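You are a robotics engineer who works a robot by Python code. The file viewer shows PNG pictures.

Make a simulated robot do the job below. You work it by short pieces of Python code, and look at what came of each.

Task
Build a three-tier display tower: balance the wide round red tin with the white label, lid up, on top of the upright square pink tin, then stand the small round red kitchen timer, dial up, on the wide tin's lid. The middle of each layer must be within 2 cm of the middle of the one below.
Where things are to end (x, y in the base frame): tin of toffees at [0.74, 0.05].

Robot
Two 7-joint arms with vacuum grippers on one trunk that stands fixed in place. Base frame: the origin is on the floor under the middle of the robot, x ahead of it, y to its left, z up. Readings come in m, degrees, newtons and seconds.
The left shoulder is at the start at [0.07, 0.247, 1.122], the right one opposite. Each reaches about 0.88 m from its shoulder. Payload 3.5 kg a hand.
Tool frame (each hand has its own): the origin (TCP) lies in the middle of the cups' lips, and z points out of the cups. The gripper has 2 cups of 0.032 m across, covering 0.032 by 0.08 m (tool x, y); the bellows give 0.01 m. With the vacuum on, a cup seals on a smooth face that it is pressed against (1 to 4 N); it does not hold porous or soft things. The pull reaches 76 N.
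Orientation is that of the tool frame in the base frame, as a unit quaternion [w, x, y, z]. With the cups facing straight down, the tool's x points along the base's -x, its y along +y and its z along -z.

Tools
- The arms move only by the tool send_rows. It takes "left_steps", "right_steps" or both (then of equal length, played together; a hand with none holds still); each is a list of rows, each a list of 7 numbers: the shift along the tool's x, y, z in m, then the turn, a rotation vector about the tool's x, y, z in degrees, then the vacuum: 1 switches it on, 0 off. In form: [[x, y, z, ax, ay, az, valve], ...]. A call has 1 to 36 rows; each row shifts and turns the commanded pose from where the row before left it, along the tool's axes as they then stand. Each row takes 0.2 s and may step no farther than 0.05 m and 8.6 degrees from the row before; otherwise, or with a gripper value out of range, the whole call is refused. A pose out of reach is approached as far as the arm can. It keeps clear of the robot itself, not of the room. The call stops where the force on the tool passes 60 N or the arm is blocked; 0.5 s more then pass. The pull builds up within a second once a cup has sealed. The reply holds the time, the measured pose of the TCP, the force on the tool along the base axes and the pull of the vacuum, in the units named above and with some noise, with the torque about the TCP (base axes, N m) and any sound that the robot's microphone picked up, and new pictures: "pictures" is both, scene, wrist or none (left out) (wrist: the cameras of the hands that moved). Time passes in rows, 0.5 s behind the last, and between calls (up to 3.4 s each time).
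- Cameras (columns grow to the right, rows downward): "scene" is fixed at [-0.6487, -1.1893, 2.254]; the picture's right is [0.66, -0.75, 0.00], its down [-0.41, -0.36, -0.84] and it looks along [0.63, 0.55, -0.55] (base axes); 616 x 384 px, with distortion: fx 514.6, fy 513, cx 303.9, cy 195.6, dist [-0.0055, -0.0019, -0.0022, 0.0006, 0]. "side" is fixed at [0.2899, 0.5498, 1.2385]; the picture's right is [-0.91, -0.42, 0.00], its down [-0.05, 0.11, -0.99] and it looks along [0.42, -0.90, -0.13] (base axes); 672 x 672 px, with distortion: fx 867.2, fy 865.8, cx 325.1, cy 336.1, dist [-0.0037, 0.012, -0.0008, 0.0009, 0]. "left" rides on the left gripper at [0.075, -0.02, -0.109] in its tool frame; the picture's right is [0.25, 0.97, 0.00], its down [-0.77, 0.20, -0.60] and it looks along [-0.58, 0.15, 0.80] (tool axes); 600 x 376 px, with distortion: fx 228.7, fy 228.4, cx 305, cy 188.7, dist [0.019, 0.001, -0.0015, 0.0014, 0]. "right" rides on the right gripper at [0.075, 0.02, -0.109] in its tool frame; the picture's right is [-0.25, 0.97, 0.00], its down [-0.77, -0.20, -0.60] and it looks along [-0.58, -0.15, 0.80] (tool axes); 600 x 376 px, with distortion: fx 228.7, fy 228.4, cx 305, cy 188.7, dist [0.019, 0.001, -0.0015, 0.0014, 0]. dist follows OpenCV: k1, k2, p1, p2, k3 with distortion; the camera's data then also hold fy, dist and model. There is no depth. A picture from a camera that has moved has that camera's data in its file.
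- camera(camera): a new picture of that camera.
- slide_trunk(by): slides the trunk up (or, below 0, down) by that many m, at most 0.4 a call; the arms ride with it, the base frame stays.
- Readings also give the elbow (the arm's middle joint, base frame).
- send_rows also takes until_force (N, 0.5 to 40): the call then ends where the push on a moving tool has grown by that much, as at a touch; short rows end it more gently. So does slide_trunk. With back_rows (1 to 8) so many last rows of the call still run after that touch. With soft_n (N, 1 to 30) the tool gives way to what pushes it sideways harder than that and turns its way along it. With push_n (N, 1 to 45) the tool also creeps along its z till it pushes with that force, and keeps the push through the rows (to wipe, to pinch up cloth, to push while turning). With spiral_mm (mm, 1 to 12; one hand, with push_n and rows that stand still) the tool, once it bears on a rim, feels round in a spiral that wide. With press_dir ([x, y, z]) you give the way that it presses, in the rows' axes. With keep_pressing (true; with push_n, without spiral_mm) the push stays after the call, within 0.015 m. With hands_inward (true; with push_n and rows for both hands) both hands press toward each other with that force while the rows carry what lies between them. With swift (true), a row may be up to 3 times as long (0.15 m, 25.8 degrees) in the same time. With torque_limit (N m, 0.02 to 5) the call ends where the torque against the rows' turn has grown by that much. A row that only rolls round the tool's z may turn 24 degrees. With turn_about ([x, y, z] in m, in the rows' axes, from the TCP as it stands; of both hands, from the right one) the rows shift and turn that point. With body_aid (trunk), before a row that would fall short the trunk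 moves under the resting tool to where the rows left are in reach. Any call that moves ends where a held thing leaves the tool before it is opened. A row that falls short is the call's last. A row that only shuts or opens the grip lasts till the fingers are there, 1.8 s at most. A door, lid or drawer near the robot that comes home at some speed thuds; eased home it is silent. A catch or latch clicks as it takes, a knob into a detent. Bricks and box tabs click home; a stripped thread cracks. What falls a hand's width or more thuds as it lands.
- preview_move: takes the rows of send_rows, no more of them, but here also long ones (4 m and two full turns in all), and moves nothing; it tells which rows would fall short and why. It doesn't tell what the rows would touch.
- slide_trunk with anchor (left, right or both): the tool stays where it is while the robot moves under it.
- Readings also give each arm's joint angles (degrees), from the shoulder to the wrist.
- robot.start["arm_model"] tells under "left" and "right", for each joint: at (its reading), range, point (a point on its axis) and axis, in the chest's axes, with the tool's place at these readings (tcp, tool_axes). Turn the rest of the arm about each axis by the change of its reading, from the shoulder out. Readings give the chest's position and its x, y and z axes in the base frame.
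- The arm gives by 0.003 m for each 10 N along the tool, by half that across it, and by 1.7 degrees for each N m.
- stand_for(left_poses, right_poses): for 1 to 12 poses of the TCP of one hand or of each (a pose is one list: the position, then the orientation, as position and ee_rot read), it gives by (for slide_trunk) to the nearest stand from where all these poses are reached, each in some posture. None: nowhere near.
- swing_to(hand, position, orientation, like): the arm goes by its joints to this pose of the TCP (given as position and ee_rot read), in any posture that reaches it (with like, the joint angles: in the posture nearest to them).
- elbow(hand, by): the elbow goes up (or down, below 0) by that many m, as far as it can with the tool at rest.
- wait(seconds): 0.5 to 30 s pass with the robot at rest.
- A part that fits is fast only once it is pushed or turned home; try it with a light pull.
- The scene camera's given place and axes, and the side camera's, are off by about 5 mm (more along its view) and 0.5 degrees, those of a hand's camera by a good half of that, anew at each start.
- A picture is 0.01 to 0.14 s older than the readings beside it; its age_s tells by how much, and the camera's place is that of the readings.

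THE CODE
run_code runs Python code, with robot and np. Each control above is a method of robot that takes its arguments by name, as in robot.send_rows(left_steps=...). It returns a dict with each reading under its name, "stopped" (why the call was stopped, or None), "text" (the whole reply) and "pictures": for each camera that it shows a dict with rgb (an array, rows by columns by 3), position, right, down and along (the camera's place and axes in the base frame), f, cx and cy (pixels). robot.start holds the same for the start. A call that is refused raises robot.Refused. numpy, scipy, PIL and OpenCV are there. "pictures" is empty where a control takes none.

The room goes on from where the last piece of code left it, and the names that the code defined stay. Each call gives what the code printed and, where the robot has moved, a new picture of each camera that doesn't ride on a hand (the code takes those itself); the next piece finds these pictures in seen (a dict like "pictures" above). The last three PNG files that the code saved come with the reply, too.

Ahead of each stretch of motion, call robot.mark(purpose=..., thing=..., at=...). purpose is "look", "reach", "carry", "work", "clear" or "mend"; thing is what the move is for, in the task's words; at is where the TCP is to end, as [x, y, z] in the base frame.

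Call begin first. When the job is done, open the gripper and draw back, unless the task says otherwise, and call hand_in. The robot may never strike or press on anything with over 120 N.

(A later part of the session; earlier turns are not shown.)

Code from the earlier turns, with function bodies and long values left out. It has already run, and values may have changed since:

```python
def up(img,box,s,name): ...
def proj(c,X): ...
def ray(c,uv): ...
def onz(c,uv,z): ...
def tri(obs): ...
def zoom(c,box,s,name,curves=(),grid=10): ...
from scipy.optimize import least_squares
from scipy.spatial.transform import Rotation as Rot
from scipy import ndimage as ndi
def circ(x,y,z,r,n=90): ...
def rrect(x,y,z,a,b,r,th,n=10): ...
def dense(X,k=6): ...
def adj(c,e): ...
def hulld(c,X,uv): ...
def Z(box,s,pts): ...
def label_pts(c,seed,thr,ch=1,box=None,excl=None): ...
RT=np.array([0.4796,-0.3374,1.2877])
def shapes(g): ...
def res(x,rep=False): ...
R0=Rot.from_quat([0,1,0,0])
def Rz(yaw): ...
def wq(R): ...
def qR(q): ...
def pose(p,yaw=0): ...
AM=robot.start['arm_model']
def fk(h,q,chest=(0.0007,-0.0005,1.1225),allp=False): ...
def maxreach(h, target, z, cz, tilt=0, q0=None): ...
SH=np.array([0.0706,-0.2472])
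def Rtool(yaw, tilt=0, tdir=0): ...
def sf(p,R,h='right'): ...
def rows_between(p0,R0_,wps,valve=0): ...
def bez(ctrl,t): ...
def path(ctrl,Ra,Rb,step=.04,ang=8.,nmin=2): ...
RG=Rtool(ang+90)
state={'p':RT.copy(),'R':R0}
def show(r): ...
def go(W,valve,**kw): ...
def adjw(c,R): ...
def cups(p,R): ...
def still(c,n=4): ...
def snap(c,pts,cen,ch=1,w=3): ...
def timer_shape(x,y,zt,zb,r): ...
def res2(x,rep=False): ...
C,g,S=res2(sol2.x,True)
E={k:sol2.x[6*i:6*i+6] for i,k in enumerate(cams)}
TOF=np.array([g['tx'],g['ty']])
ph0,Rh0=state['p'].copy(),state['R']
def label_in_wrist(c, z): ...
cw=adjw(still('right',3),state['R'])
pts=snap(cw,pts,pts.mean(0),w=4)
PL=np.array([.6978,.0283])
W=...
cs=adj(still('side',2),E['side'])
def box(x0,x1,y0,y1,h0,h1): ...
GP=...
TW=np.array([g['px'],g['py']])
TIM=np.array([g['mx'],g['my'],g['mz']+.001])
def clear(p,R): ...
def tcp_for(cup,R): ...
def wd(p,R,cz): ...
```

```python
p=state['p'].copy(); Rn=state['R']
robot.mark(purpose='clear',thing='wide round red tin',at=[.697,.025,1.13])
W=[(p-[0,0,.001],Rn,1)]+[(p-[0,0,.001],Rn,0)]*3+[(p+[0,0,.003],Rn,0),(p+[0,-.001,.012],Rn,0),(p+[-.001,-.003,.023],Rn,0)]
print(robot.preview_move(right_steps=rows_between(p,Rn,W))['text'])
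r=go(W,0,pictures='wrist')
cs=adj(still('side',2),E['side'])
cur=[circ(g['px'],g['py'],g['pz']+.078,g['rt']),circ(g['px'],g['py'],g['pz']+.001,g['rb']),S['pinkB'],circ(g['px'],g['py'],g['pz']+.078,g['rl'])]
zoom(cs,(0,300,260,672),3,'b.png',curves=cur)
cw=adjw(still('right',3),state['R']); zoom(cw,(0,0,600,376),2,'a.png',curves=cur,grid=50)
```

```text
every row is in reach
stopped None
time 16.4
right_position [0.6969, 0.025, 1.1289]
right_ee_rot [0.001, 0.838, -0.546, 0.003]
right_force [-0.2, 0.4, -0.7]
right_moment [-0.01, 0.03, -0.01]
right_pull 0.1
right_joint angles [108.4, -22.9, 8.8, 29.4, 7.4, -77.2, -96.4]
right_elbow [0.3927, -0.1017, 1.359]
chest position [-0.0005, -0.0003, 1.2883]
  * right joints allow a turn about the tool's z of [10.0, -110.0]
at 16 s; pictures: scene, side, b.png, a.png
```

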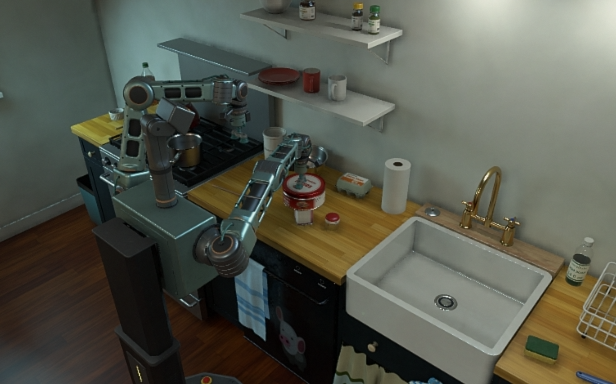

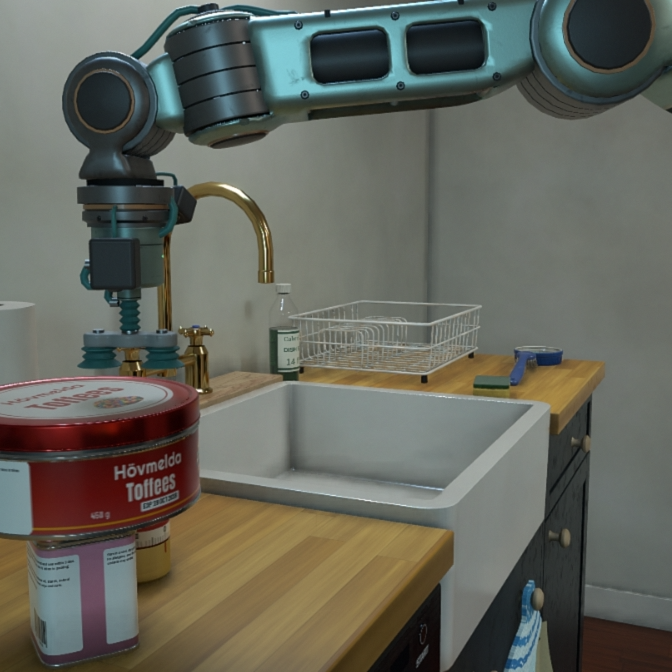

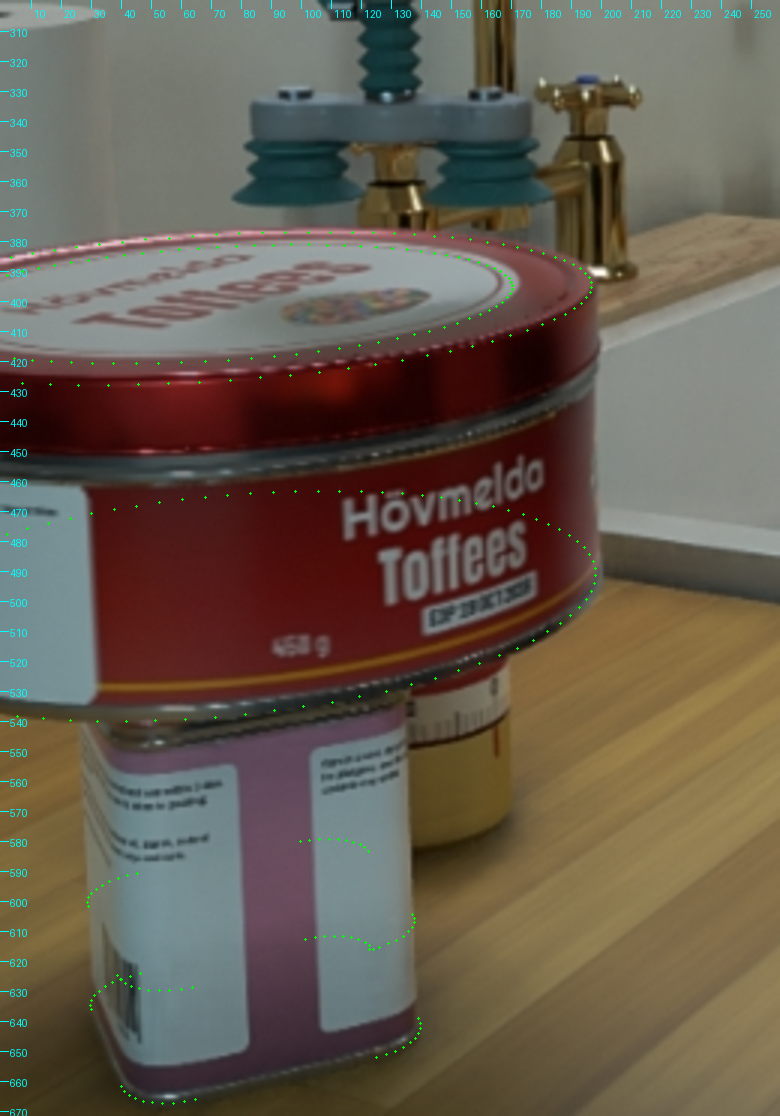

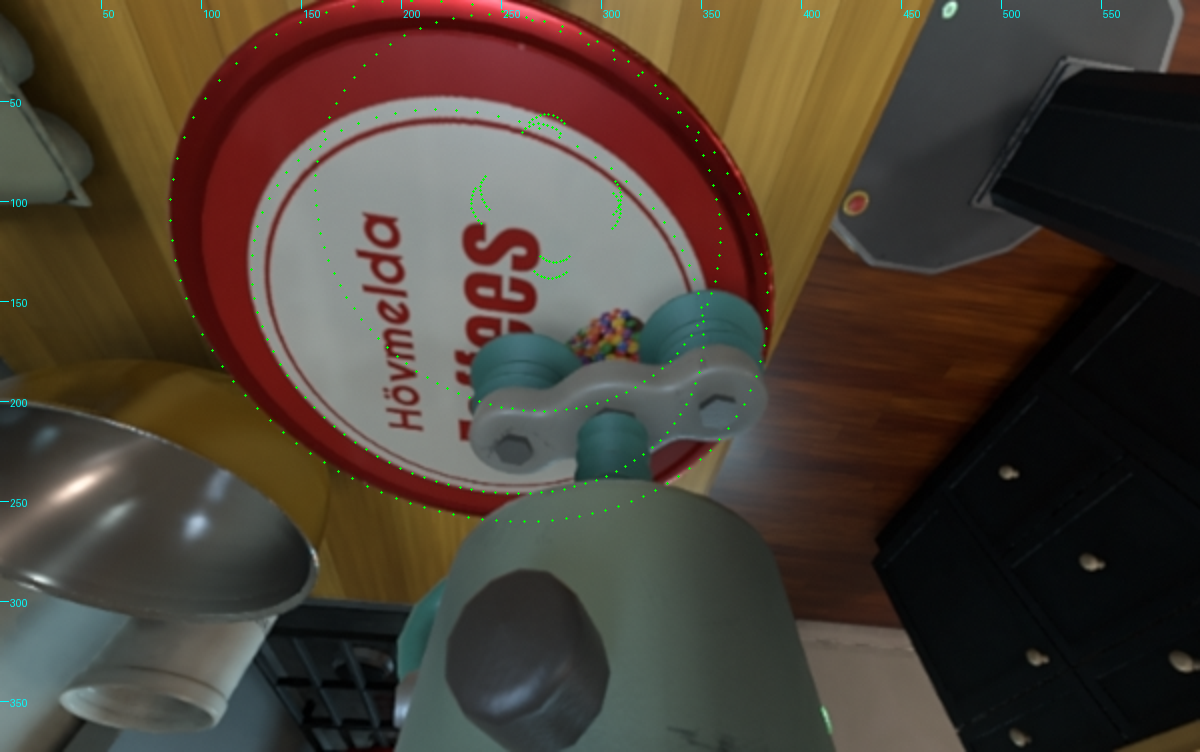

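```python
pts=Z((0,0),2,[(247,265),(270,180),(340,118),(440,96),(540,115),(630,170),(690,250),(265,345),(320,420),(400,473),(470,490)])
pts=snap(cw,pts,pts.mean(0),w=4); X=onz(cw,pts,1.1045)
f=least_squares(lambda c:np.linalg.norm(X[:,:2]-c[:2],axis=1)-c[2],[.73,.04,.07]); print(f.x,np.round(f.fun*1000,1))
TW=f.x[:2].copy()
RM=Rtool(144,6.7,18); PM=tcp_for(TIM-[.002,.001,0],RM)
print(PM,clear(PM,RM),wd(PM,RM,1.158))
pre=PM+[.001,-.010,0]; pre[2]=1.128
p=state['p'].copy()
W=path([p,np.r_[(p[:2]+pre[:2])/2,1.133],pre],state['R'],RM,step=.03)
print([round(clear(*w),3) for w in W],min(clear(pre-[0,0,z],RM) for z in np.arange(0,.14,.01)))
t=robot.preview_move(right_steps=rows_between(p,state['R'],W+[(PM+[0,0,.14],RM),(PM+[0,0,.125],RM)]))['text']; print(len(W),t)
if t.startswith('every'):
    robot.mark(purpose='reach',thing='small round red kitchen timer',at=[float(v) for v in PM])
    r=go(W,0)
    sw=min(clear(state['p']-[0,0,z],state['R']) for z in np.arange(0,.135,.005)); print('sweep',sw)
    if r['stopped'] is None and sw>.018 and abs(state['p'][2]-1.128)<.004:
        r=robot.slide_trunk(by=-0.128); show(r)
    cw=adjw(still('right',3),state['R']); zoom(cw,(0,0,600,376),2,'a.png',curves=[S['tim']]+cups(PM,RM),grid=50)
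    cs=adj(still('side',2),E['side']); zoom(cs,(0,300,260,672),3,'b.png')
```

```text
[0.73562534 0.04414175 0.07335937] [-0.  -0.1  0.  -0.   0.1  0.  -0.1 -0.1  0.1  0.2 -0.1]
[ 0.76480014 -0.10066463  0.96866249] 0.01408383862453444 0.687458908803242
[np.float64(0.024), np.float64(0.024), np.float64(0.024), np.float64(0.024), np.float64(0.026), np.float64(0.028), np.float64(0.037), np.float64(0.041)] 0.02403287648893182
8 every row is in reach
stopped None
time 18.5
right_position [0.7663, -0.1104, 1.1284]
right_ee_rot [-0.035, 0.949, -0.31, 0.047]
right_force [0.1, -0.4, -0.7]
right_moment [0.0, -0.01, -0.04]
right_pull 0.1
right_joint angles [104.0, -9.6, -0.2, 23.6, -12.5, -73.2, -122.2]
right_elbow [0.4191, -0.1883, 1.3447]
chest position [-0.0004, -0.0001, 1.2883]
  * right joints allow a turn about the tool's z of [320.0, -60.0]
sweep 0.023734446377416354
stopped None
time 20.6
right_position [0.7657, -0.1113, 1.0007]
right_ee_rot [-0.036, 0.949, -0.31, 0.048]
right_force [-0.6, -0.5, 0.7]
right_moment [-0.02, 0.02, -0.01]
right_pull 0.0
right_joint angles [104.5, -9.7, 0.3, 24.4, -10.6, -72.9, -123.8]
right_elbow [0.419, -0.1865, 1.2189]
chest position [-0.0001, 0.0002, 1.16]
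at 21 s; pictures: scene, side, a.png, b.png
```

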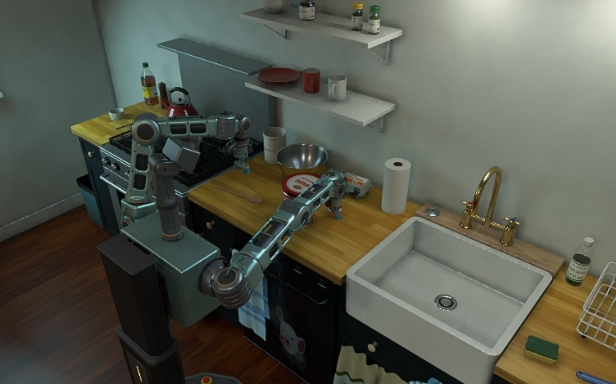

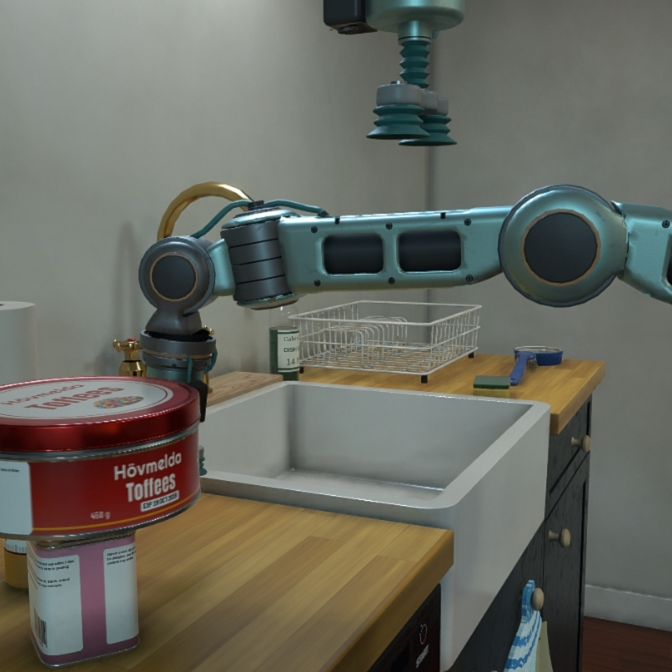

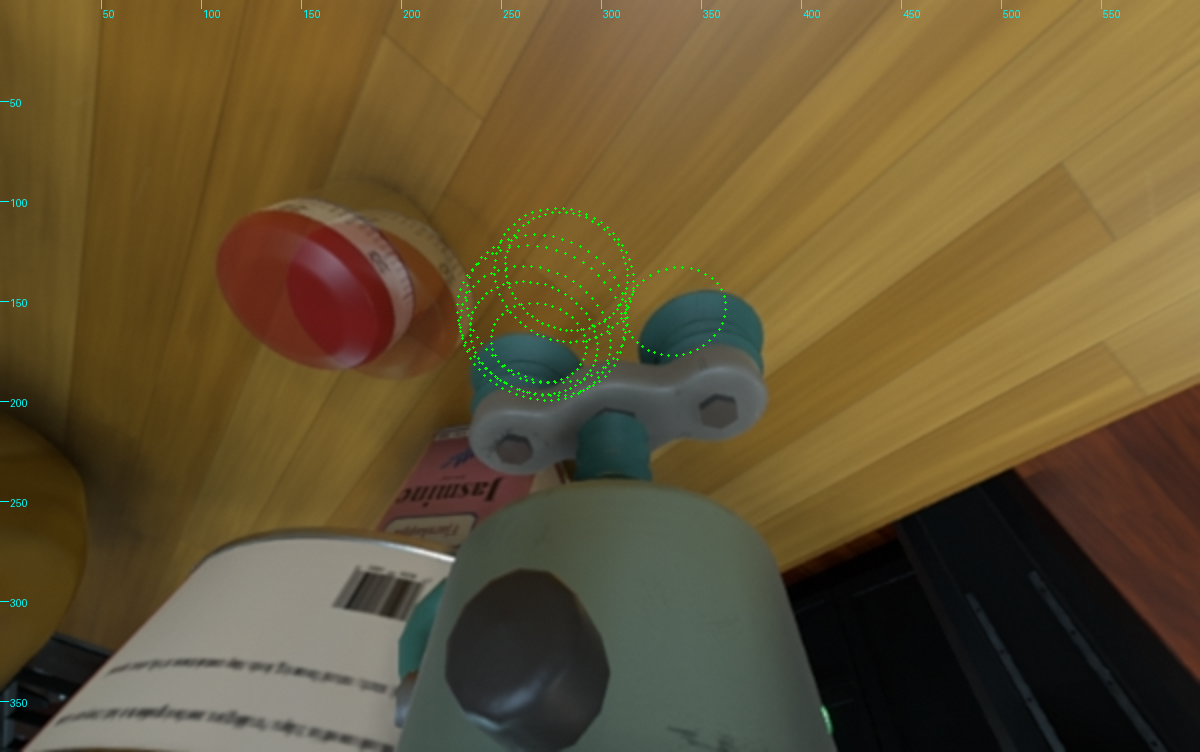

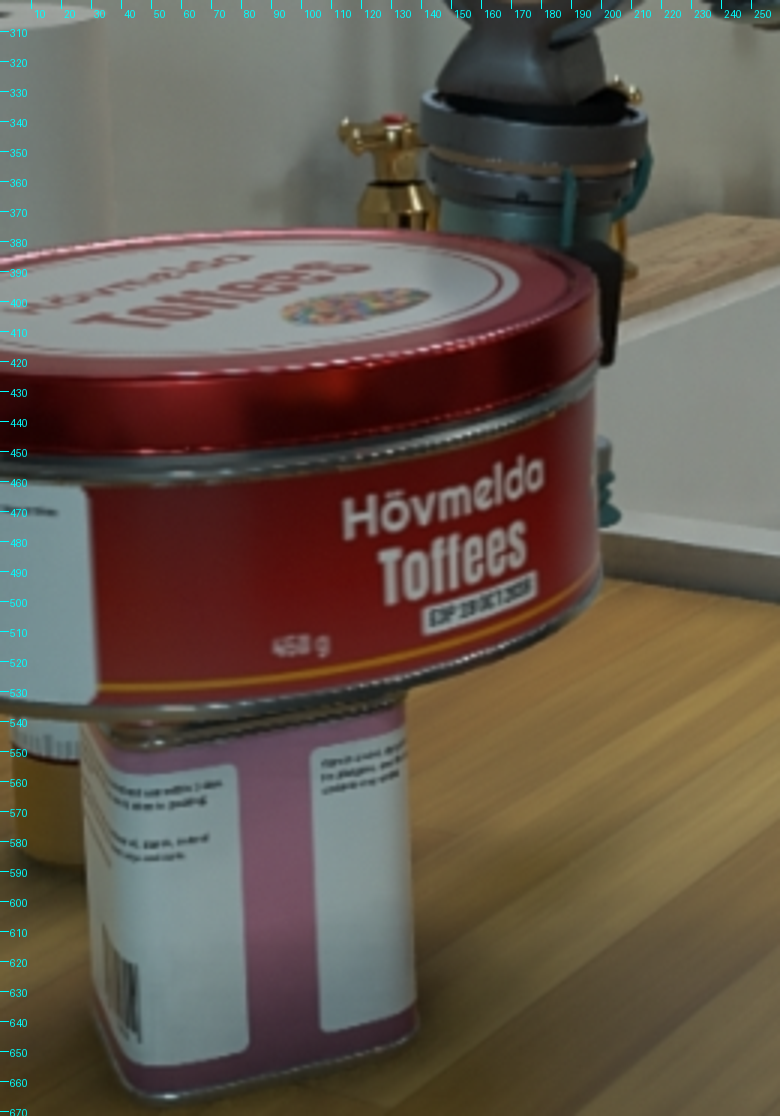

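```python
rr=robot.camera(camera='right'); print(rr['text'])
f1=rr['pictures']['right']; f2=robot.camera(camera='right')['pictures']['right']
print(np.abs(ndi.gaussian_filter(f1['rgb'].astype(float)-f2['rgb'],(2,2,0))).max())
cw=adjw(still('right',3),state['R']); zoom(cw,(0,0,600,376),2,'a.png',grid=50)
zoom(cw,(70,70,250,210),6,'c.png')
cs=adj(still('side',2),E['side']); zoom(cs,(0,480,160,672),5,'b.png')
```

```text
taken
5.542804590768222
at 21 s; pictures: a.png, c.png, b.png
```

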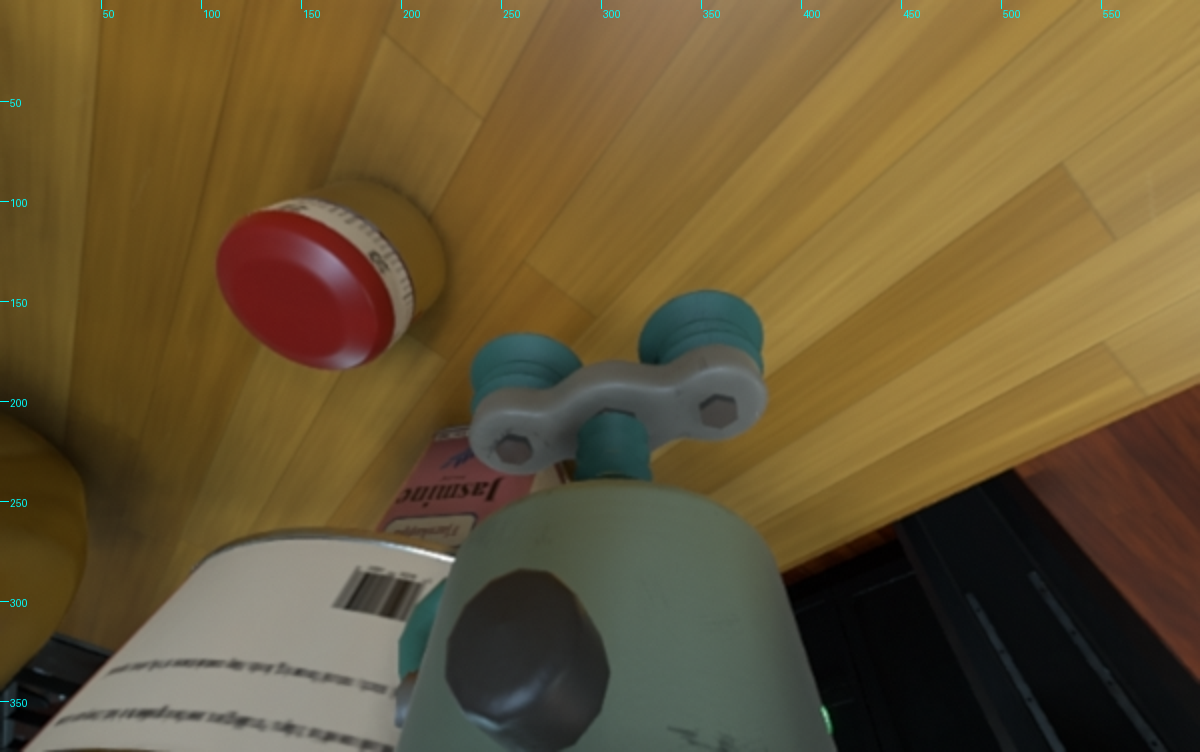

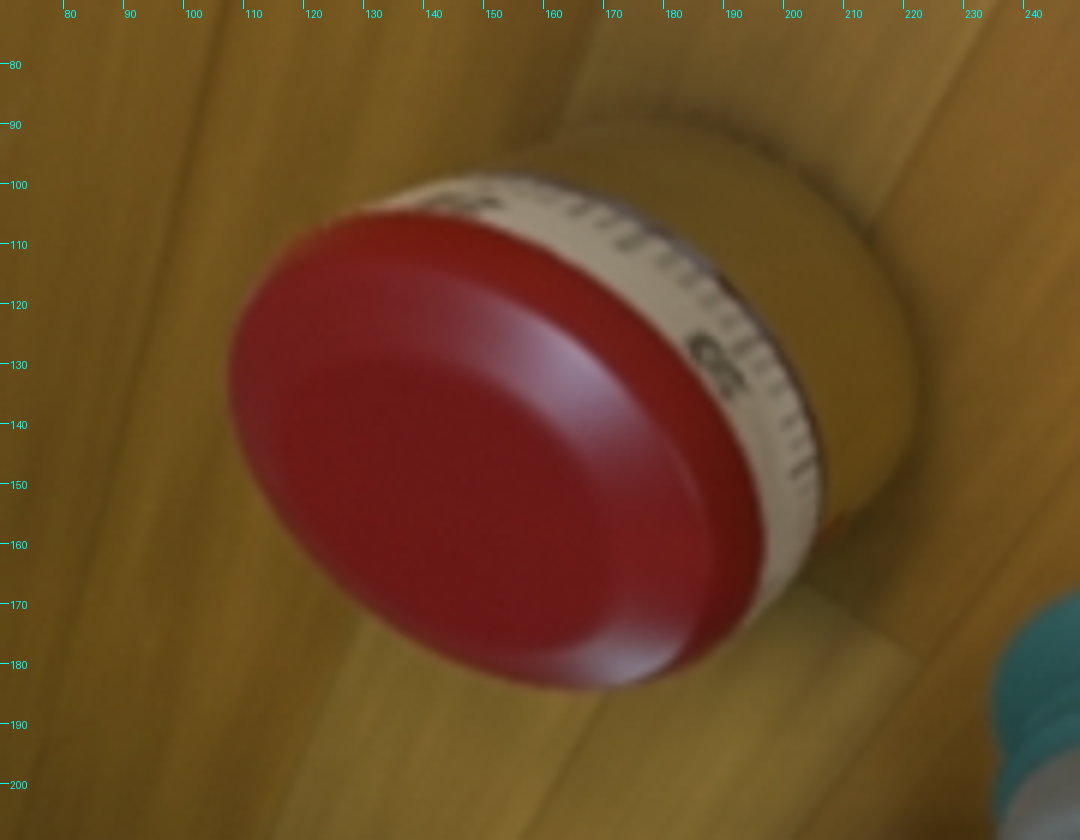

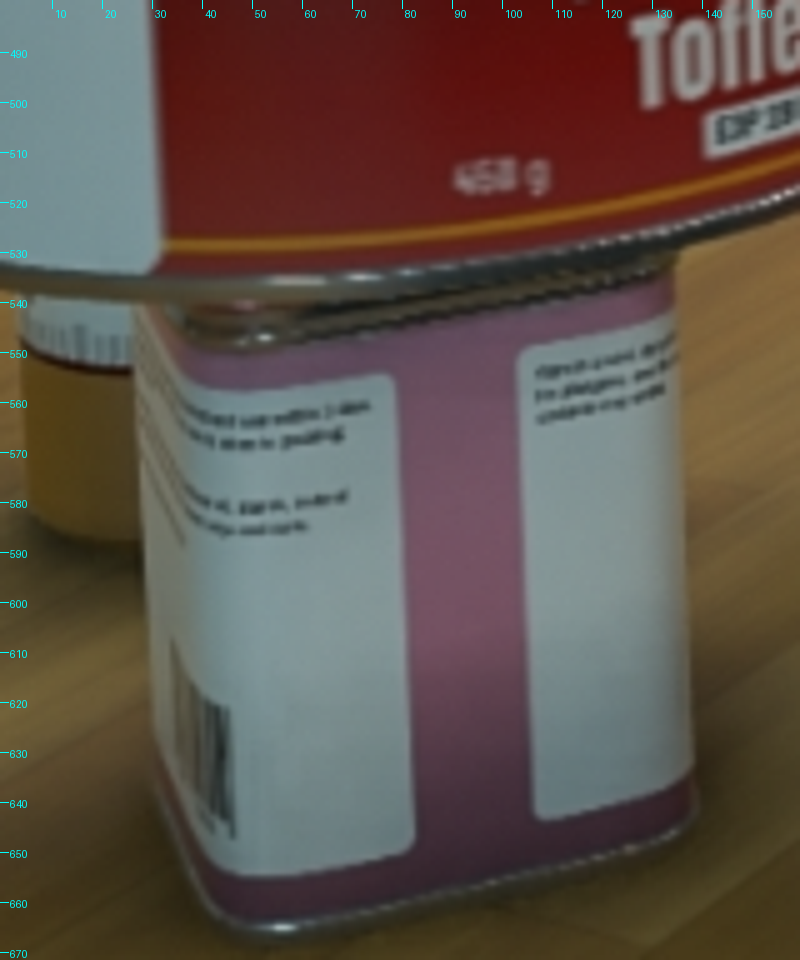

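```python
b3=(70,70)
o_sil=Z(b3,6,[(227,385),(240,465),(285,545),(360,615),(460,668),(570,691),(660,684),(730,645),(250,300),(310,237),(660,115),(780,155),(870,240),(920,370),(895,470)])
o_r2=Z(b3,6,[(400,210),(480,224),(570,265),(660,340),(725,425),(762,520)])
o_r1=Z(b3,6,[(540,172),(630,205),(720,275),(785,365),(820,460)])
s_sil=Z((0,480),5,[(19,340),(22,430),(27,500),(60,530),(120,541)])
s_r1=Z((0,480),5,[(40,360),(80,369),(125,372)])
def rs(x,side=True):
    T=timer_shape(x[0],x[1],g['mz']+x[2],g['zc']+x[2],g['mr'])
    o=[hulld(cw,T,o_sil),hulld(cw,circ(x[0],x[1],g['zr2']+x[2],g['mr']*.99),o_r2),hulld(cw,circ(x[0],x[1],g['zr1']+x[2],g['mr']),o_r1),[x[2]/.002]]
    if side: o+=[hulld(cs,T,s_sil),hulld(cs,circ(x[0],x[1],g['zr1']+x[2],g['mr']),s_r1)]
    return np.concatenate(o)
for sd_ in [False,True]:
    f=least_squares(rs,[.86,-.04,0],args=(sd_,),x_scale=.01); print(f.x,np.round(f.fun,1))
TIM2=f.x[:2].copy()
v=TIM2-SH; print('D',np.linalg.norm(v),np.degrees(np.arctan2(v[1],v[0])),'to tower',np.linalg.norm(TIM2-TW))
X=onz(cw,Z(b3,6,[(300,375),(380,355),(470,375),(560,445),(615,550),(590,630),(520,652),(280,440)]),g['mz']); print('flat r',np.linalg.norm(X[:,:2]-TIM2,axis=1))
X=onz(cw,Z(b3,6,[(380,253),(480,283),(570,345),(660,440),(712,545),(690,640)]),g['mz']-.003); print('shoulder r',np.linalg.norm(X[:,:2]-TIM2,axis=1))
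zoom(cw,(70,70,250,210),6,'c.png',curves=[timer_shape(*TIM2,g['mz'],g['zc'],g['mr'])])
cl=still('left',2); zoom(cl,(0,0,600,376),2,'a.png',grid=50)
zoom(still('scene',3),(250,130,420,290),6,'b.png')
```

```text
[ 0.85167731 -0.03424104  0.00235981] [-0.7  0.1  0.6  0.2 -0.4 -0.4  0.6  0.2 -0.1 -1.1  1.2  2.4  1.9  1.3
 -0.3 -0.4 -0.5 -0.6 -1.2 -1.2 -0.8  0.6  0.6 -0.1 -1.  -1.   1.2]
[ 8.52802325e-01 -3.22284079e-02 -7.64027500e-06] [-0.1  0.7  1.2  0.9  0.4  0.6  1.6  1.3  0.3 -0.8  1.6  3.   2.7  2.4
  0.7 -0.1 -0.2 -0.3 -0.8 -0.7  0.   1.   1.1  0.5 -0.3 -0.1 -0.   1.1
  1.5  2.3  0.6 -1.5  0.8 -0.1 -0.5]
D 0.8112048211731098 15.367122332687261 to tower 0.1398672419645684
flat r [0.01938805 0.01828447 0.01862618 0.01830006 0.01855512 0.0193766
 0.02020739 0.01968548]
shoulder r [0.0285444  0.02827453 0.02737637 0.02753479 0.02870041 0.02822561]
at 21 s; pictures: c.png, a.png, b.png
```

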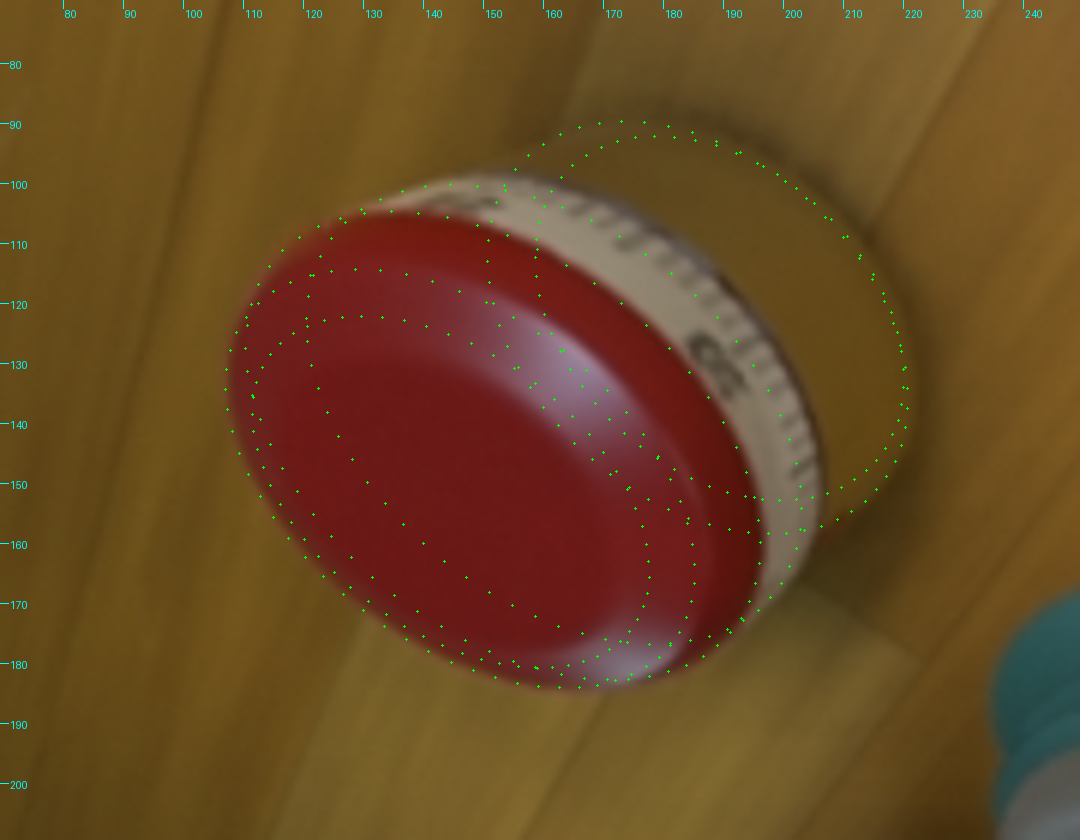

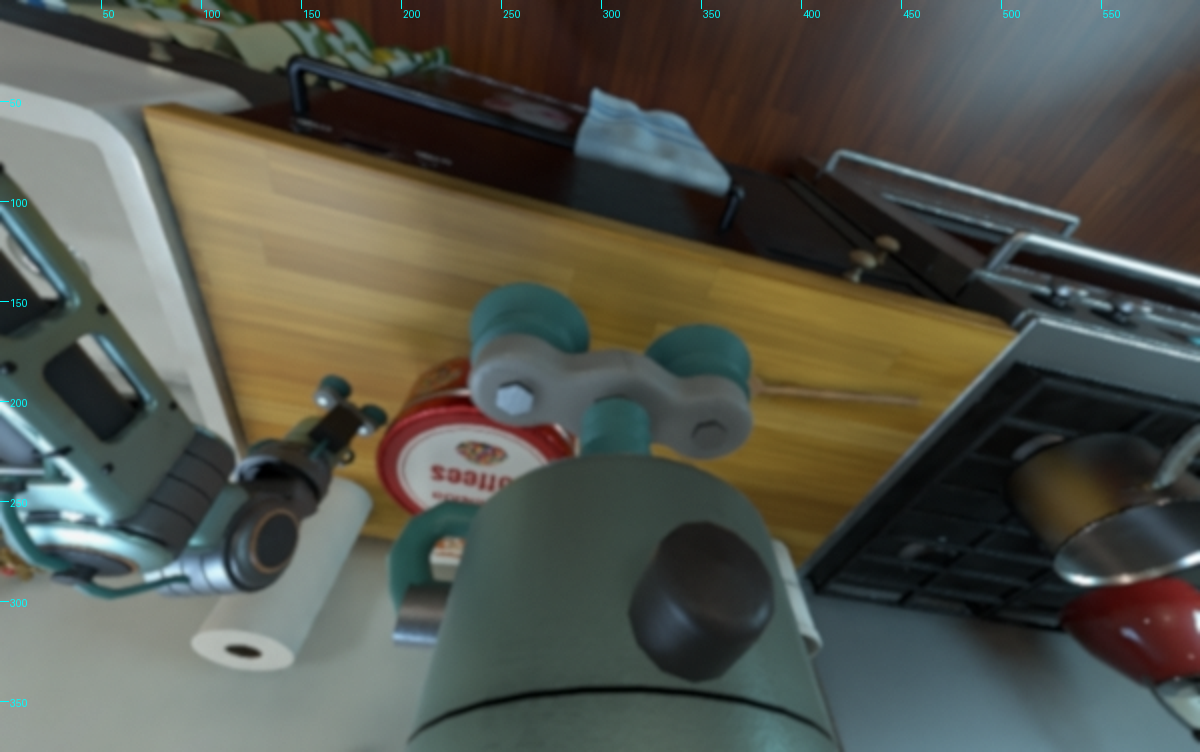

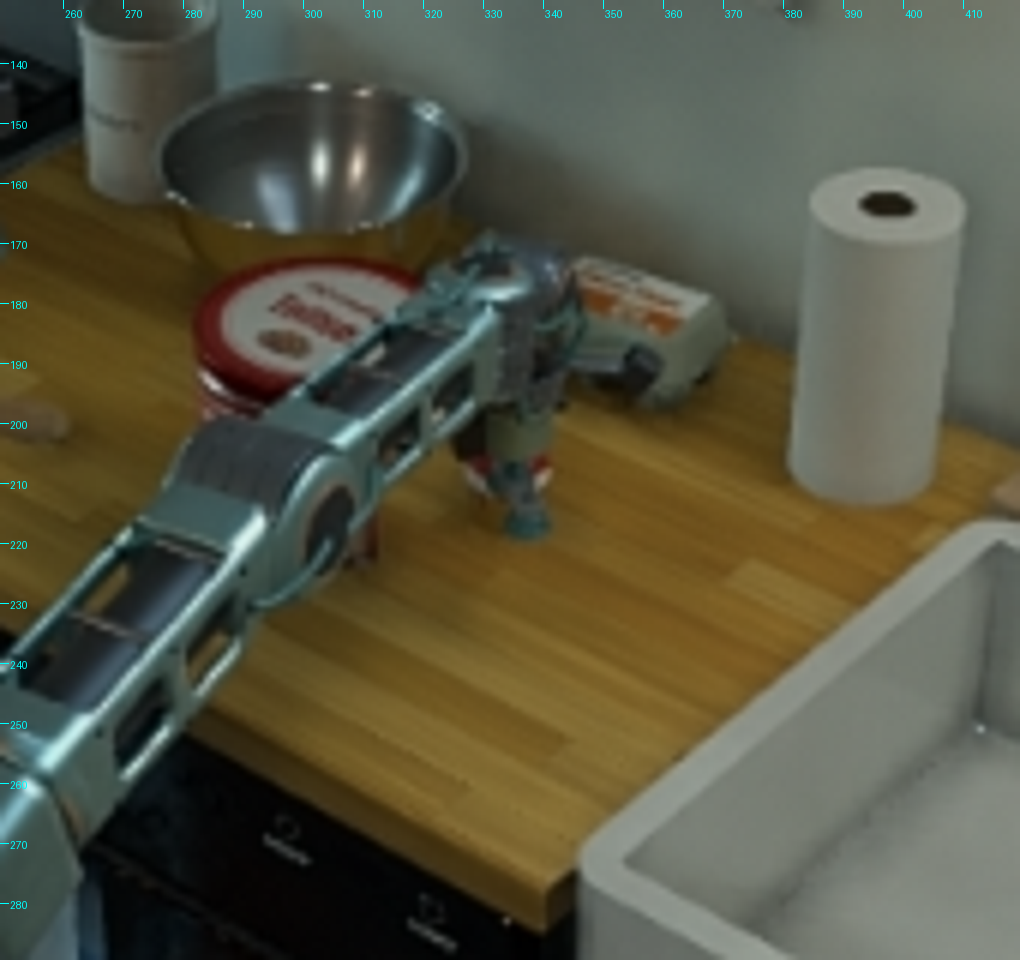

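```python
TIM2=np.array([.8523,-.033])
# size of the hand camera's housing, from the first side picture
for uv in [(594,32),(608.5,13),(635,30.5),(619,51),(479,72),(479,108)]:
    d=ray(C['side'],uv)[0]; o=C['side']['position']
    for yy in ([.005,.035] if uv[0]>500 else [.016]):
        X=o+d*((RT[1]+yy-o[1])/d[1]); print(uv,yy,np.round(R0.inv().apply(X-RT),4))
def ik(p,R,cz,q0):
    q0=np.array(q0,float); rg=np.array(AM['right']['range'])
    def f(q):
        T,Rm=fk('right',q,(0,0,cz)); return np.r_[(T-p)*1000,(Rot.from_matrix(Rm)*R.inv()).as_rotvec()*200,(q-q0)*.004]
    s=least_squares(f,np.clip(q0,rg[:,0]+.1,rg[:,1]-.1),bounds=(rg[:,0],rg[:,1])); return s.x,np.linalg.norm(s.fun[:6])
qn=np.array([104.5,-9.7,.3,24.4,-10.6,-72.9,-123.8])
def hook(psi,phi,top,a=.032,dz=.005):
    R=Rtool(psi+(180 if top else 0),90-phi,psi); h=np.array([np.cos(np.radians(psi)),np.sin(np.radians(psi))])
    return np.r_[TIM2+a*h,.9705+dz],R
for top in [1,0]:
  for psi in [38,42,46,50]:
    for phi in [18,22,26]:
        p,R=hook(psi,phi,top); w=p-R.apply([0,0,.19]); q,e=ik(p,R,w[2]+.005,qn)
        print(top,psi,phi,'d %.4f'%wd(p,R,w[2]),'wz %.3f'%w[2],'clear %.4f %.4f'%(clear(p,R),clear(p+[0,0,.02],R)),'low %.3f'%(p+R.apply(GP))[:,2].min(),np.round(q),round(e,1))
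```

```text
(594, 32) 0.005 [ 0.0612  0.005  -0.1262]
(594, 32) 0.035 [ 0.0655  0.035  -0.1202]
(608.5, 13) 0.005 [ 0.0737  0.005  -0.1423]
(608.5, 13) 0.035 [ 0.0776  0.035  -0.1358]
(635, 30.5) 0.005 [ 0.0981  0.005  -0.1241]
(635, 30.5) 0.035 [ 0.1012  0.035  -0.1183]
(619, 51) 0.005 [ 0.0846  0.005  -0.1068]
(619, 51) 0.035 [ 0.0882  0.035  -0.1015]
(479, 72) 0.016 [-0.0466  0.016  -0.0956]
(479, 108) 0.016 [-0.0459  0.016  -0.0606]
1 38 18 d 0.6757 wz 1.034 clear 0.0094 0.0016 low 0.950 [ 102.  -10.  -16.   25.  -34.    2. -172.] 0.0
1 38 22 d 0.6798 wz 1.047 clear 0.0073 0.0016 low 0.955 [  91.   -7.   -9.    2.  -34.  -16. -172.] 0.0
1 38 26 d 0.6846 wz 1.059 clear 0.0037 0.0016 low 0.960 [  95.   -8.  -11.   10.  -34.  -15. -172.] 2.7
1 42 18 d 0.6809 wz 1.034 clear 0.0141 0.0044 low 0.950 [  94.  -12.  -70.    7.  -34.   25. -123.] 0.0
1 42 22 d 0.6848 wz 1.047 clear 0.0096 0.0044 low 0.955 [  95.   -7.  -13.   10.  -38.  -10. -172.] 5.5
1 42 26 d 0.6893 wz 1.059 clear 0.0056 0.0044 low 0.960 [  95.   -8.  -13.   10.  -37.  -13. -172.] 9.1
1 46 18 d 0.6868 wz 1.034 clear 0.0162 0.0065 low 0.950 [  92.  -12.  -92.    7.  -24.   39. -103.] 0.0
1 46 22 d 0.6905 wz 1.047 clear 0.0116 0.0065 low 0.955 [  90.  -13. -109.    8.  -16.   44.  -85.] 0.0
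1 46 26 d 0.6948 wz 1.059 clear 0.0082 0.0065 low 0.960 [  95.   -7.  -14.   10.  -41.  -12. -172.] 15.9
1 50 18 d 0.6934 wz 1.034 clear 0.0184 0.0083 low 0.950 [  87.  -13. -116.   10.   -1.   50.  -72.] 0.2
1 50 22 d 0.6968 wz 1.047 clear 0.0143 0.0080 low 0.955 [  87.  -13. -122.   10.   -0.   51.  -68.] 3.0
1 50 26 d 0.7009 wz 1.059 clear 0.0113 0.0080 low 0.960 [  95.   -7.  -16.   10.  -44.  -10. -172.] 23.0
0 38 18 d 0.6757 wz 1.034 clear 0.0056 -0.0001 low 0.899 [100.   4.  55.  36.  -1. -14. -59.] 0.0
0 38 22 d 0.6798 wz 1.047 clear 0.0007 -0.0005 low 0.908 [ 99.   2.  53.  33.   2. -17. -58.] 0.0
0 38 26 d 0.6846 wz 1.059 clear -0.0009 -0.0009 low 0.918 [ 98.  -0.  53.  28.   6. -22. -58.] 0.0
0 42 18 d 0.6809 wz 1.034 clear 0.0095 0.0046 low 0.899 [ 98.   3.  56.  32.  -3. -20. -61.] 0.0
0 42 22 d 0.6848 wz 1.047 clear 0.0048 0.0039 low 0.908 [ 98.   1.  55.  28.   1. -23. -61.] 0.0
0 42 26 d 0.6893 wz 1.059 clear 0.0032 0.0032 low 0.918 [ 96.  -2.  54.  22.   5. -28. -62.] 0.0
0 46 18 d 0.6868 wz 1.034 clear 0.0131 0.0095 low 0.899 [ 96.   2.  58.  26.  -4. -27. -64.] 0.0
0 46 22 d 0.6905 wz 1.047 clear 0.0089 0.0085 low 0.908 [ 95.  -1.  57.  20.   0. -31. -64.] 0.0
0 46 26 d 0.6948 wz 1.059 clear 0.0075 0.0075 low 0.918 [ 93.  -6.  51.  10.   0. -38. -60.] 1.4
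0 50 18 d 0.6934 wz 1.034 clear 0.0171 0.0144 low 0.899 [ 92.  -4.  65.  10.  -0. -39. -71.] 0.3
0 50 22 d 0.6968 wz 1.047 clear 0.0135 0.0132 low 0.908 [ 92.  -4.  59.  10.   0. -40. -68.] 3.1
0 50 26 d 0.7009 wz 1.059 clear 0.0119 0.0119 low 0.918 [ 92.  -5.  54.  10.   0. -41. -64.] 6.4
at 21 s; pictures: none, as the robot has not moved
```

```python
def cylp(x,y,r,h0,h1,n=48): return np.concatenate([circ(x,y,-h,r,n) for h in np.linspace(h0,h1,max(2,int((h1-h0)/.004)+1))])
parts={}
for nm,s in [('cup+',1),('cup-',-1)]:
    parts[nm]=np.concatenate([circ(0,s*.024,-h,r_,72) for h,r_ in [(0,.0165),(.002,.0145),(.005,.011),(.007,.013),(.01,.011),(.013,.013),(.016,.012),(.021,.012),(.026,.012)]])
parts['bar']=box(-.009,.009,-.024,.024,.016,.026); parts['stem']=cylp(0,0,.009,.026,.06)
parts['body']=cylp(0,0,.0265,.06,.108); parts['flange']=np.r_[cylp(0,0,.033,.106,.122),cylp(0,0,.036,.122,.138)]
parts['wrist']=cylp(0,0,.046,.145,.225); parts['box']=box(-.047,-.026,-.016,.016,.06,.097)
parts['hose-']=box(.0,.015,-.038,-.026,.06,.085); parts['hose+']=box(-.005,.005,.026,.041,.105,.125); parts['knob']=box(.026,.04,-.007,.007,.076,.09)
parts['cam']=np.array([[x,y,-h] for x,h in [(.062,.123),(.076,.141),(.102,.121),(.087,.102)] for y in np.linspace(.0,.042,6)])
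def clr(X):
    dr=np.linalg.norm(X[:,:2]-TW,axis=1)-.0925; dz=np.maximum(X[:,2]-1.105,1.026-X[:,2])
    return np.where((dr>0)|(dz>0),np.hypot(np.maximum(dr,0),np.maximum(dz,0)),np.maximum(dr,dz)).min()
GP=np.concatenate(list(parts.values()))
def clear(p,R): return clr(p+R.apply(GP))
def rep(p,R): return {k:round(float(clr(p+R.apply(v))),4) for k,v in parts.items() if clr(p+R.apply(v))<.025}
def gap_timer(p,R,c=None,sharp=False):
    c=TIM2 if c is None else c; out={}
    for k,v in parts.items():
        X=p+R.apply(v); rr_=np.linalg.norm(X[:,:2]-c,axis=1)
        top=.9705+np.interp(rr_,[0,.0185,.028,.031,.032,.0321],[0,0,0,0,0,-.06] if sharp else [0,0,-.003,-.0105,-.026,-.06]); gp=X[:,2]-top; i=gp.argmin()
        if gp[i]<.02: out[k]=(round(float(gp[i]),4),round(float(rr_[i]),3))
    return out
def hook(psi,phi,a=.032,dz=.005,s=0,roll=0):
    R=Rtool(psi+roll,90-phi,psi); h=np.array([np.cos(np.radians(psi)),np.sin(np.radians(psi))])
    return np.r_[TIM2+a*h+s*np.array([h[1],-h[0]]),.9705+dz],R
for psi,phi,a,s in [(44,20,.032,0),(43,20,.033,.004),(42,22,.033,.004),(44,22,.031,.002),(40,22,.034,.008),(42,20,.034,.006)]:
    p,R=hook(psi,phi,a,.005,s); w=p-R.apply([0,0,.19])
    print((psi,phi,a,s),'d %.4f wz %.3f'%(wd(p,R,w[2]),w[2]),rep(p,R),'\n   up',rep(p+[0,0,.018],R),'\n   ',gap_timer(p,R),'\n   ',gap_timer(p,R,sharp=True))
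```

```text
(44, 20, 0.032, 0) d 0.6856 wz 1.040 {'body': 0.0235, 'flange': 0.0187, 'wrist': 0.0231, 'hose+': 0.0135} 
   up {'cup+': 0.0247, 'body': 0.0183, 'flange': 0.0173, 'wrist': 0.0231, 'hose+': 0.0091} 
    {'cup+': (-0.0003, 0.028), 'cup-': (-0.0003, 0.028), 'bar': (0.002, 0.016), 'stem': (0.0054, 0.004), 'cam': (0.0105, 0.117)} 
    {'cup+': (-0.0091, 0.032), 'cup-': (-0.0091, 0.032), 'bar': (0.002, 0.028), 'stem': (0.0054, 0.004), 'cam': (0.0105, 0.117)}
(43, 20, 0.033, 0.004) d 0.6872 wz 1.040 {'flange': 0.0209, 'wrist': 0.0239, 'hose+': 0.015} 
   up {'body': 0.0216, 'flange': 0.0196, 'wrist': 0.0239, 'hose+': 0.0113} 
    {'cup+': (-0.0015, 0.028), 'cup-': (0.0015, 0.028), 'bar': (0.002, 0.015), 'stem': (0.0054, 0.007), 'cam': (0.0105, 0.116)} 
    {'cup+': (-0.01, 0.032), 'cup-': (-0.0037, 0.032), 'bar': (0.002, 0.032), 'stem': (0.0054, 0.007), 'cam': (0.0105, 0.116)}
(42, 22, 0.033, 0.004) d 0.6877 wz 1.047 {'body': 0.0241, 'flange': 0.0186, 'wrist': 0.0209, 'hose+': 0.0116} 
   up {'body': 0.0206, 'flange': 0.0179, 'wrist': 0.0209, 'hose+': 0.0096} 
    {'cup+': (-0.0012, 0.027), 'cup-': (0.0019, 0.028), 'bar': (0.0026, 0.015), 'stem': (0.0064, 0.007), 'cam': (0.0158, 0.117)} 
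    {'cup+': (-0.0101, 0.032), 'cup-': (-0.0033, 0.032), 'bar': (0.0026, 0.032), 'stem': (0.0064, 0.007), 'cam': (0.0158, 0.117)}
(44, 22, 0.031, 0.002) d 0.6878 wz 1.047 {'body': 0.0241, 'flange': 0.0196, 'wrist': 0.024, 'hose+': 0.0127} 
   up {'body': 0.02, 'flange': 0.0191, 'wrist': 0.024, 'hose+': 0.0108} 
    {'cup+': (-0.0025, 0.029), 'cup-': (0.0005, 0.028), 'bar': (0.0026, 0.016), 'stem': (0.0064, 0.004), 'cam': (0.0158, 0.119)} 
    {'cup+': (-0.0101, 0.031), 'cup-': (-0.0089, 0.032), 'bar': (0.0026, 0.029), 'stem': (0.0064, 0.004), 'cam': (0.0158, 0.119)}
(40, 22, 0.034, 0.008) d 0.6879 wz 1.047 {'flange': 0.02, 'wrist': 0.0202, 'hose+': 0.0127} 
   up {'body': 0.0232, 'flange': 0.0192, 'wrist': 0.0202, 'hose+': 0.0109} 
    {'cup+': (-0.0017, 0.027), 'cup-': (0.0065, 0.028), 'bar': (0.0026, 0.018), 'stem': (0.0064, 0.01), 'body': (0.015, 0.031), 'cam': (0.0158, 0.117)} 
    {'cup+': (-0.0102, 0.031), 'cup-': (-0.0011, 0.032), 'bar': (0.0026, 0.029), 'stem': (0.0064, 0.01), 'body': (0.0031, 0.032), 'cam': (0.0158, 0.117)}
(42, 20, 0.034, 0.006) d 0.6877 wz 1.040 {'flange': 0.0214, 'wrist': 0.0232, 'hose+': 0.0153} 
   up {'body': 0.0228, 'flange': 0.02, 'wrist': 0.0232, 'hose+': 0.0117} 
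    {'cup+': (-0.0017, 0.028), 'cup-': (0.0038, 0.028), 'bar': (0.002, 0.017), 'stem': (0.0054, 0.009), 'body': (0.0135, 0.031), 'cam': (0.0105, 0.115)} 
    {'cup+': (-0.01, 0.032), 'cup-': (-0.0024, 0.032), 'bar': (0.002, 0.027), 'stem': (0.0054, 0.009), 'body': (0.0008, 0.031), 'cam': (0.0105, 0.115)}
at 21 s; pictures: none, as the robot has not moved
```

```python
PSI=43.5; PH,RH=hook(PSI,21,.032,.005,.003); hh=np.array([np.cos(np.radians(PSI)),np.sin(np.radians(PSI)),0]); rt_=np.array([hh[1],-hh[0],0])
print(PH,wd(PH,RH,1.07),rep(PH,RH))
p=state['p'].copy(); Rn=state['R']
pre=PH-.055*hh+.012*rt_+[0,0,.028]
print(pre,wd(pre,RH,1.16),wd(pre,RH,1.07))
Wr=path([p,(p+pre)/2+.03*rt_+[0,0,.005],pre],Rn,RH,step=.03,ang=7.5)
for w in Wr: print(np.round(w[0],3),'%.3f'%clear(*w),'low %.3f'%(w[0]+w[1].apply(GP))[:,2].min(),'d %.3f'%wd(*w,1.16),{k:v for k,v in gap_timer(*w).items() if k!='cam'})
print(robot.preview_move(right_steps=rows_between(p,Rn,Wr))['text'])
dzz=np.array([0,0,.09])
Wf=path([pre,PH+[0,0,.022]],RH,RH,step=.015)
W=Wr+[(pre+dzz*k,RH) for k in(.33,.66,1)]+[(w[0]+dzz,RH) for w in Wf]+[(PH+dzz+[0,0,.01],RH),(PH+dzz,RH)]
print(len(W),robot.preview_move(right_steps=rows_between(p,Rn,W))['text'])
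```

```text
[ 0.87757704 -0.01314878  0.9755    ] 0.6879933264962595 {'flange': 0.0202, 'wrist': 0.0239, 'hose+': 0.0138}
[ 0.84594171 -0.05971277  1.0035    ] 0.6559571637922241 0.6499738337847055
[ 0.768 -0.111  1.001] 0.025 low 0.996 d 0.688 {}
[ 0.773 -0.111  1.001] 0.026 low 0.995 d 0.692 {}
[ 0.78  -0.11   1.002] 0.029 low 0.993 d 0.696 {}
[ 0.787 -0.108  1.003] 0.033 low 0.992 d 0.700 {}
[ 0.794 -0.107  1.003] 0.038 low 0.990 d 0.701 {}
[ 0.8   -0.105  1.004] 0.043 low 0.989 d 0.702 {}
[ 0.805 -0.102  1.004] 0.048 low 0.988 d 0.702 {}
[ 0.811 -0.099  1.004] 0.049 low 0.987 d 0.700 {}
[ 0.816 -0.096  1.005] 0.050 low 0.986 d 0.697 {}
[ 0.821 -0.093  1.005] 0.047 low 0.985 d 0.694 {}
[ 0.826 -0.089  1.005] 0.044 low 0.985 d 0.689 {}
[ 0.83  -0.085  1.005] 0.040 low 0.985 d 0.684 {}
[ 0.834 -0.081  1.005] 0.037 low 0.983 d 0.679 {}
[ 0.837 -0.076  1.004] 0.034 low 0.974 d 0.673 {}
[ 0.84  -0.071  1.004] 0.031 low 0.965 d 0.667 {}
[ 0.843 -0.065  1.004] 0.028 low 0.958 d 0.661 {}
[ 0.845 -0.061  1.004] 0.026 low 0.953 d 0.657 {}
[ 0.846 -0.06   1.004] 0.026 low 0.952 d 0.656 {}
right hand would fall short: row 3, 4, 5, 7 (row 3: the arm is stretched; short by 0.006 m and 4.0 degrees; another posture of the arm reaches the last pose; with body_aid the robot looks for a place from which the rows are in reach)
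29 right hand would fall short: row 3, 4, 5, 7 (row 3: the arm is stretched; short by 0.006 m and 4.0 degrees; another posture of the arm reaches the last pose; with body_aid the robot looks for a place from which the rows are in reach)
at 21 s; pictures: scene, side
```

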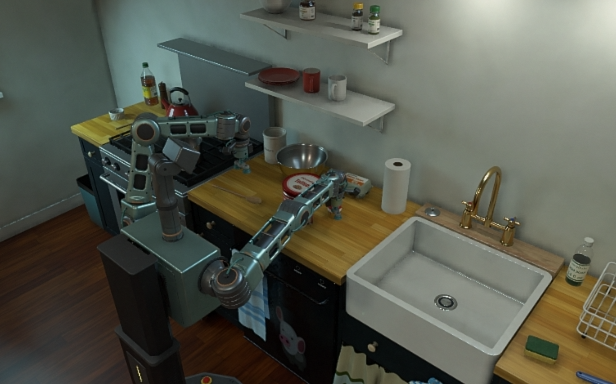

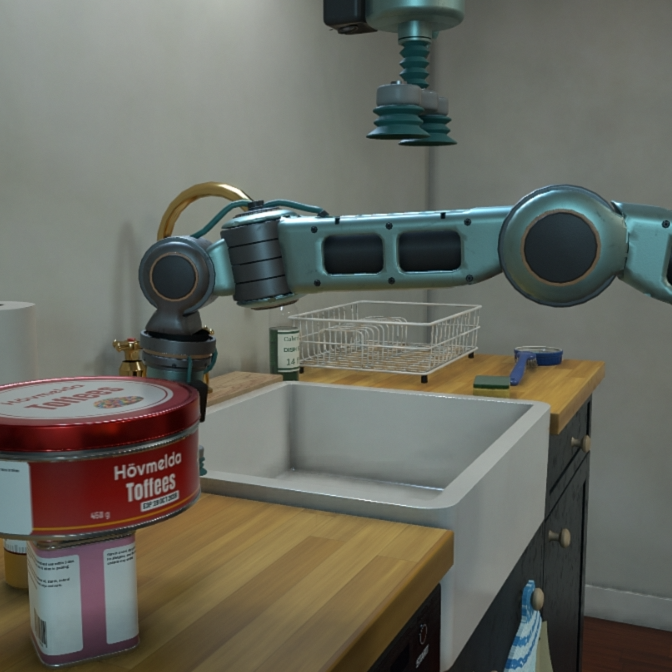

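```python
Wr=path([p,np.array([.782,-.116,1.006]),pre],Rn,RH,step=.03,ang=7.5)
cl_=[clear(*w) for w in Wr]; print(np.round(cl_,3),np.round([wd(*w,1.16) for w in Wr],3))
W=Wr+[(pre+dzz*k,RH) for k in(.33,.66,1)]+[(w[0]+dzz,RH) for w in Wf]+[(PH+dzz+[0,0,.01],RH),(PH+dzz,RH)]
t=robot.preview_move(right_steps=rows_between(p,Rn,W))['text']; print(t)
if t.startswith('every') and min(cl_)>.02:
    robot.mark(purpose='mend',thing='small round red kitchen timer (slid out of reach; hook it and draw it back)',at=[float(v) for v in PH])
    r=go(Wr,0)
    if r['stopped'] is None and np.linalg.norm(state['p']-pre)<.005:
        r=robot.slide_trunk(by=-0.09,anchor='right'); show(r)
    cw=adjw(still('right',2),state['R']); zoom(cw,(0,0,600,376),2,'a.png',curves=[timer_shape(*TIM2,g['mz'],g['zc'],g['mr']),circ(*TW,1.027,.092,180)],grid=50)
    zoom(still('left',2),(0,0,600,376),2,'b.png',grid=50)
```

```text
[0.025 0.027 0.03  0.034 0.038 0.042 0.046 0.05  0.049 0.044 0.04  0.036
 0.032 0.029 0.027 0.026 0.026 0.026] [0.687 0.687 0.687 0.686 0.685 0.683 0.68  0.678 0.675 0.672 0.668 0.665
 0.662 0.659 0.657 0.656 0.656 0.656]
every row is in reach
stopped None
time 24.7
right_position [0.8458, -0.0596, 1.0022]
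right_ee_rot [0.524, -0.304, 0.767, 0.211]
right_force [0.0, 0.5, -0.4]
right_moment [0.01, -0.01, 0.0]
right_pull 0.1
right_joint angles [93.2, 14.5, 60.1, 47.5, -2.8, -14.4, -71.7]
right_elbow [0.4229, -0.31, 1.1637]
chest position [-0.0, 0.0002, 1.1587]
  * right joints allow a turn about the tool's z of [310.0, -220.0]
stopped None
time 26.8
right_position [0.846, -0.0594, 1.0027]
right_ee_rot [0.524, -0.306, 0.766, 0.212]
right_force [-0.6, 0.2, -0.4]
right_moment [0.01, 0.0, 0.0]
right_pull 0.2
right_joint angles [102.0, 15.5, 60.8, 50.3, 3.1, -16.6, -68.5]
right_elbow [0.4177, -0.3186, 1.129]
chest position [0.0003, 0.0004, 1.0702]
at 27 s; pictures: scene, side, a.png, b.png
```

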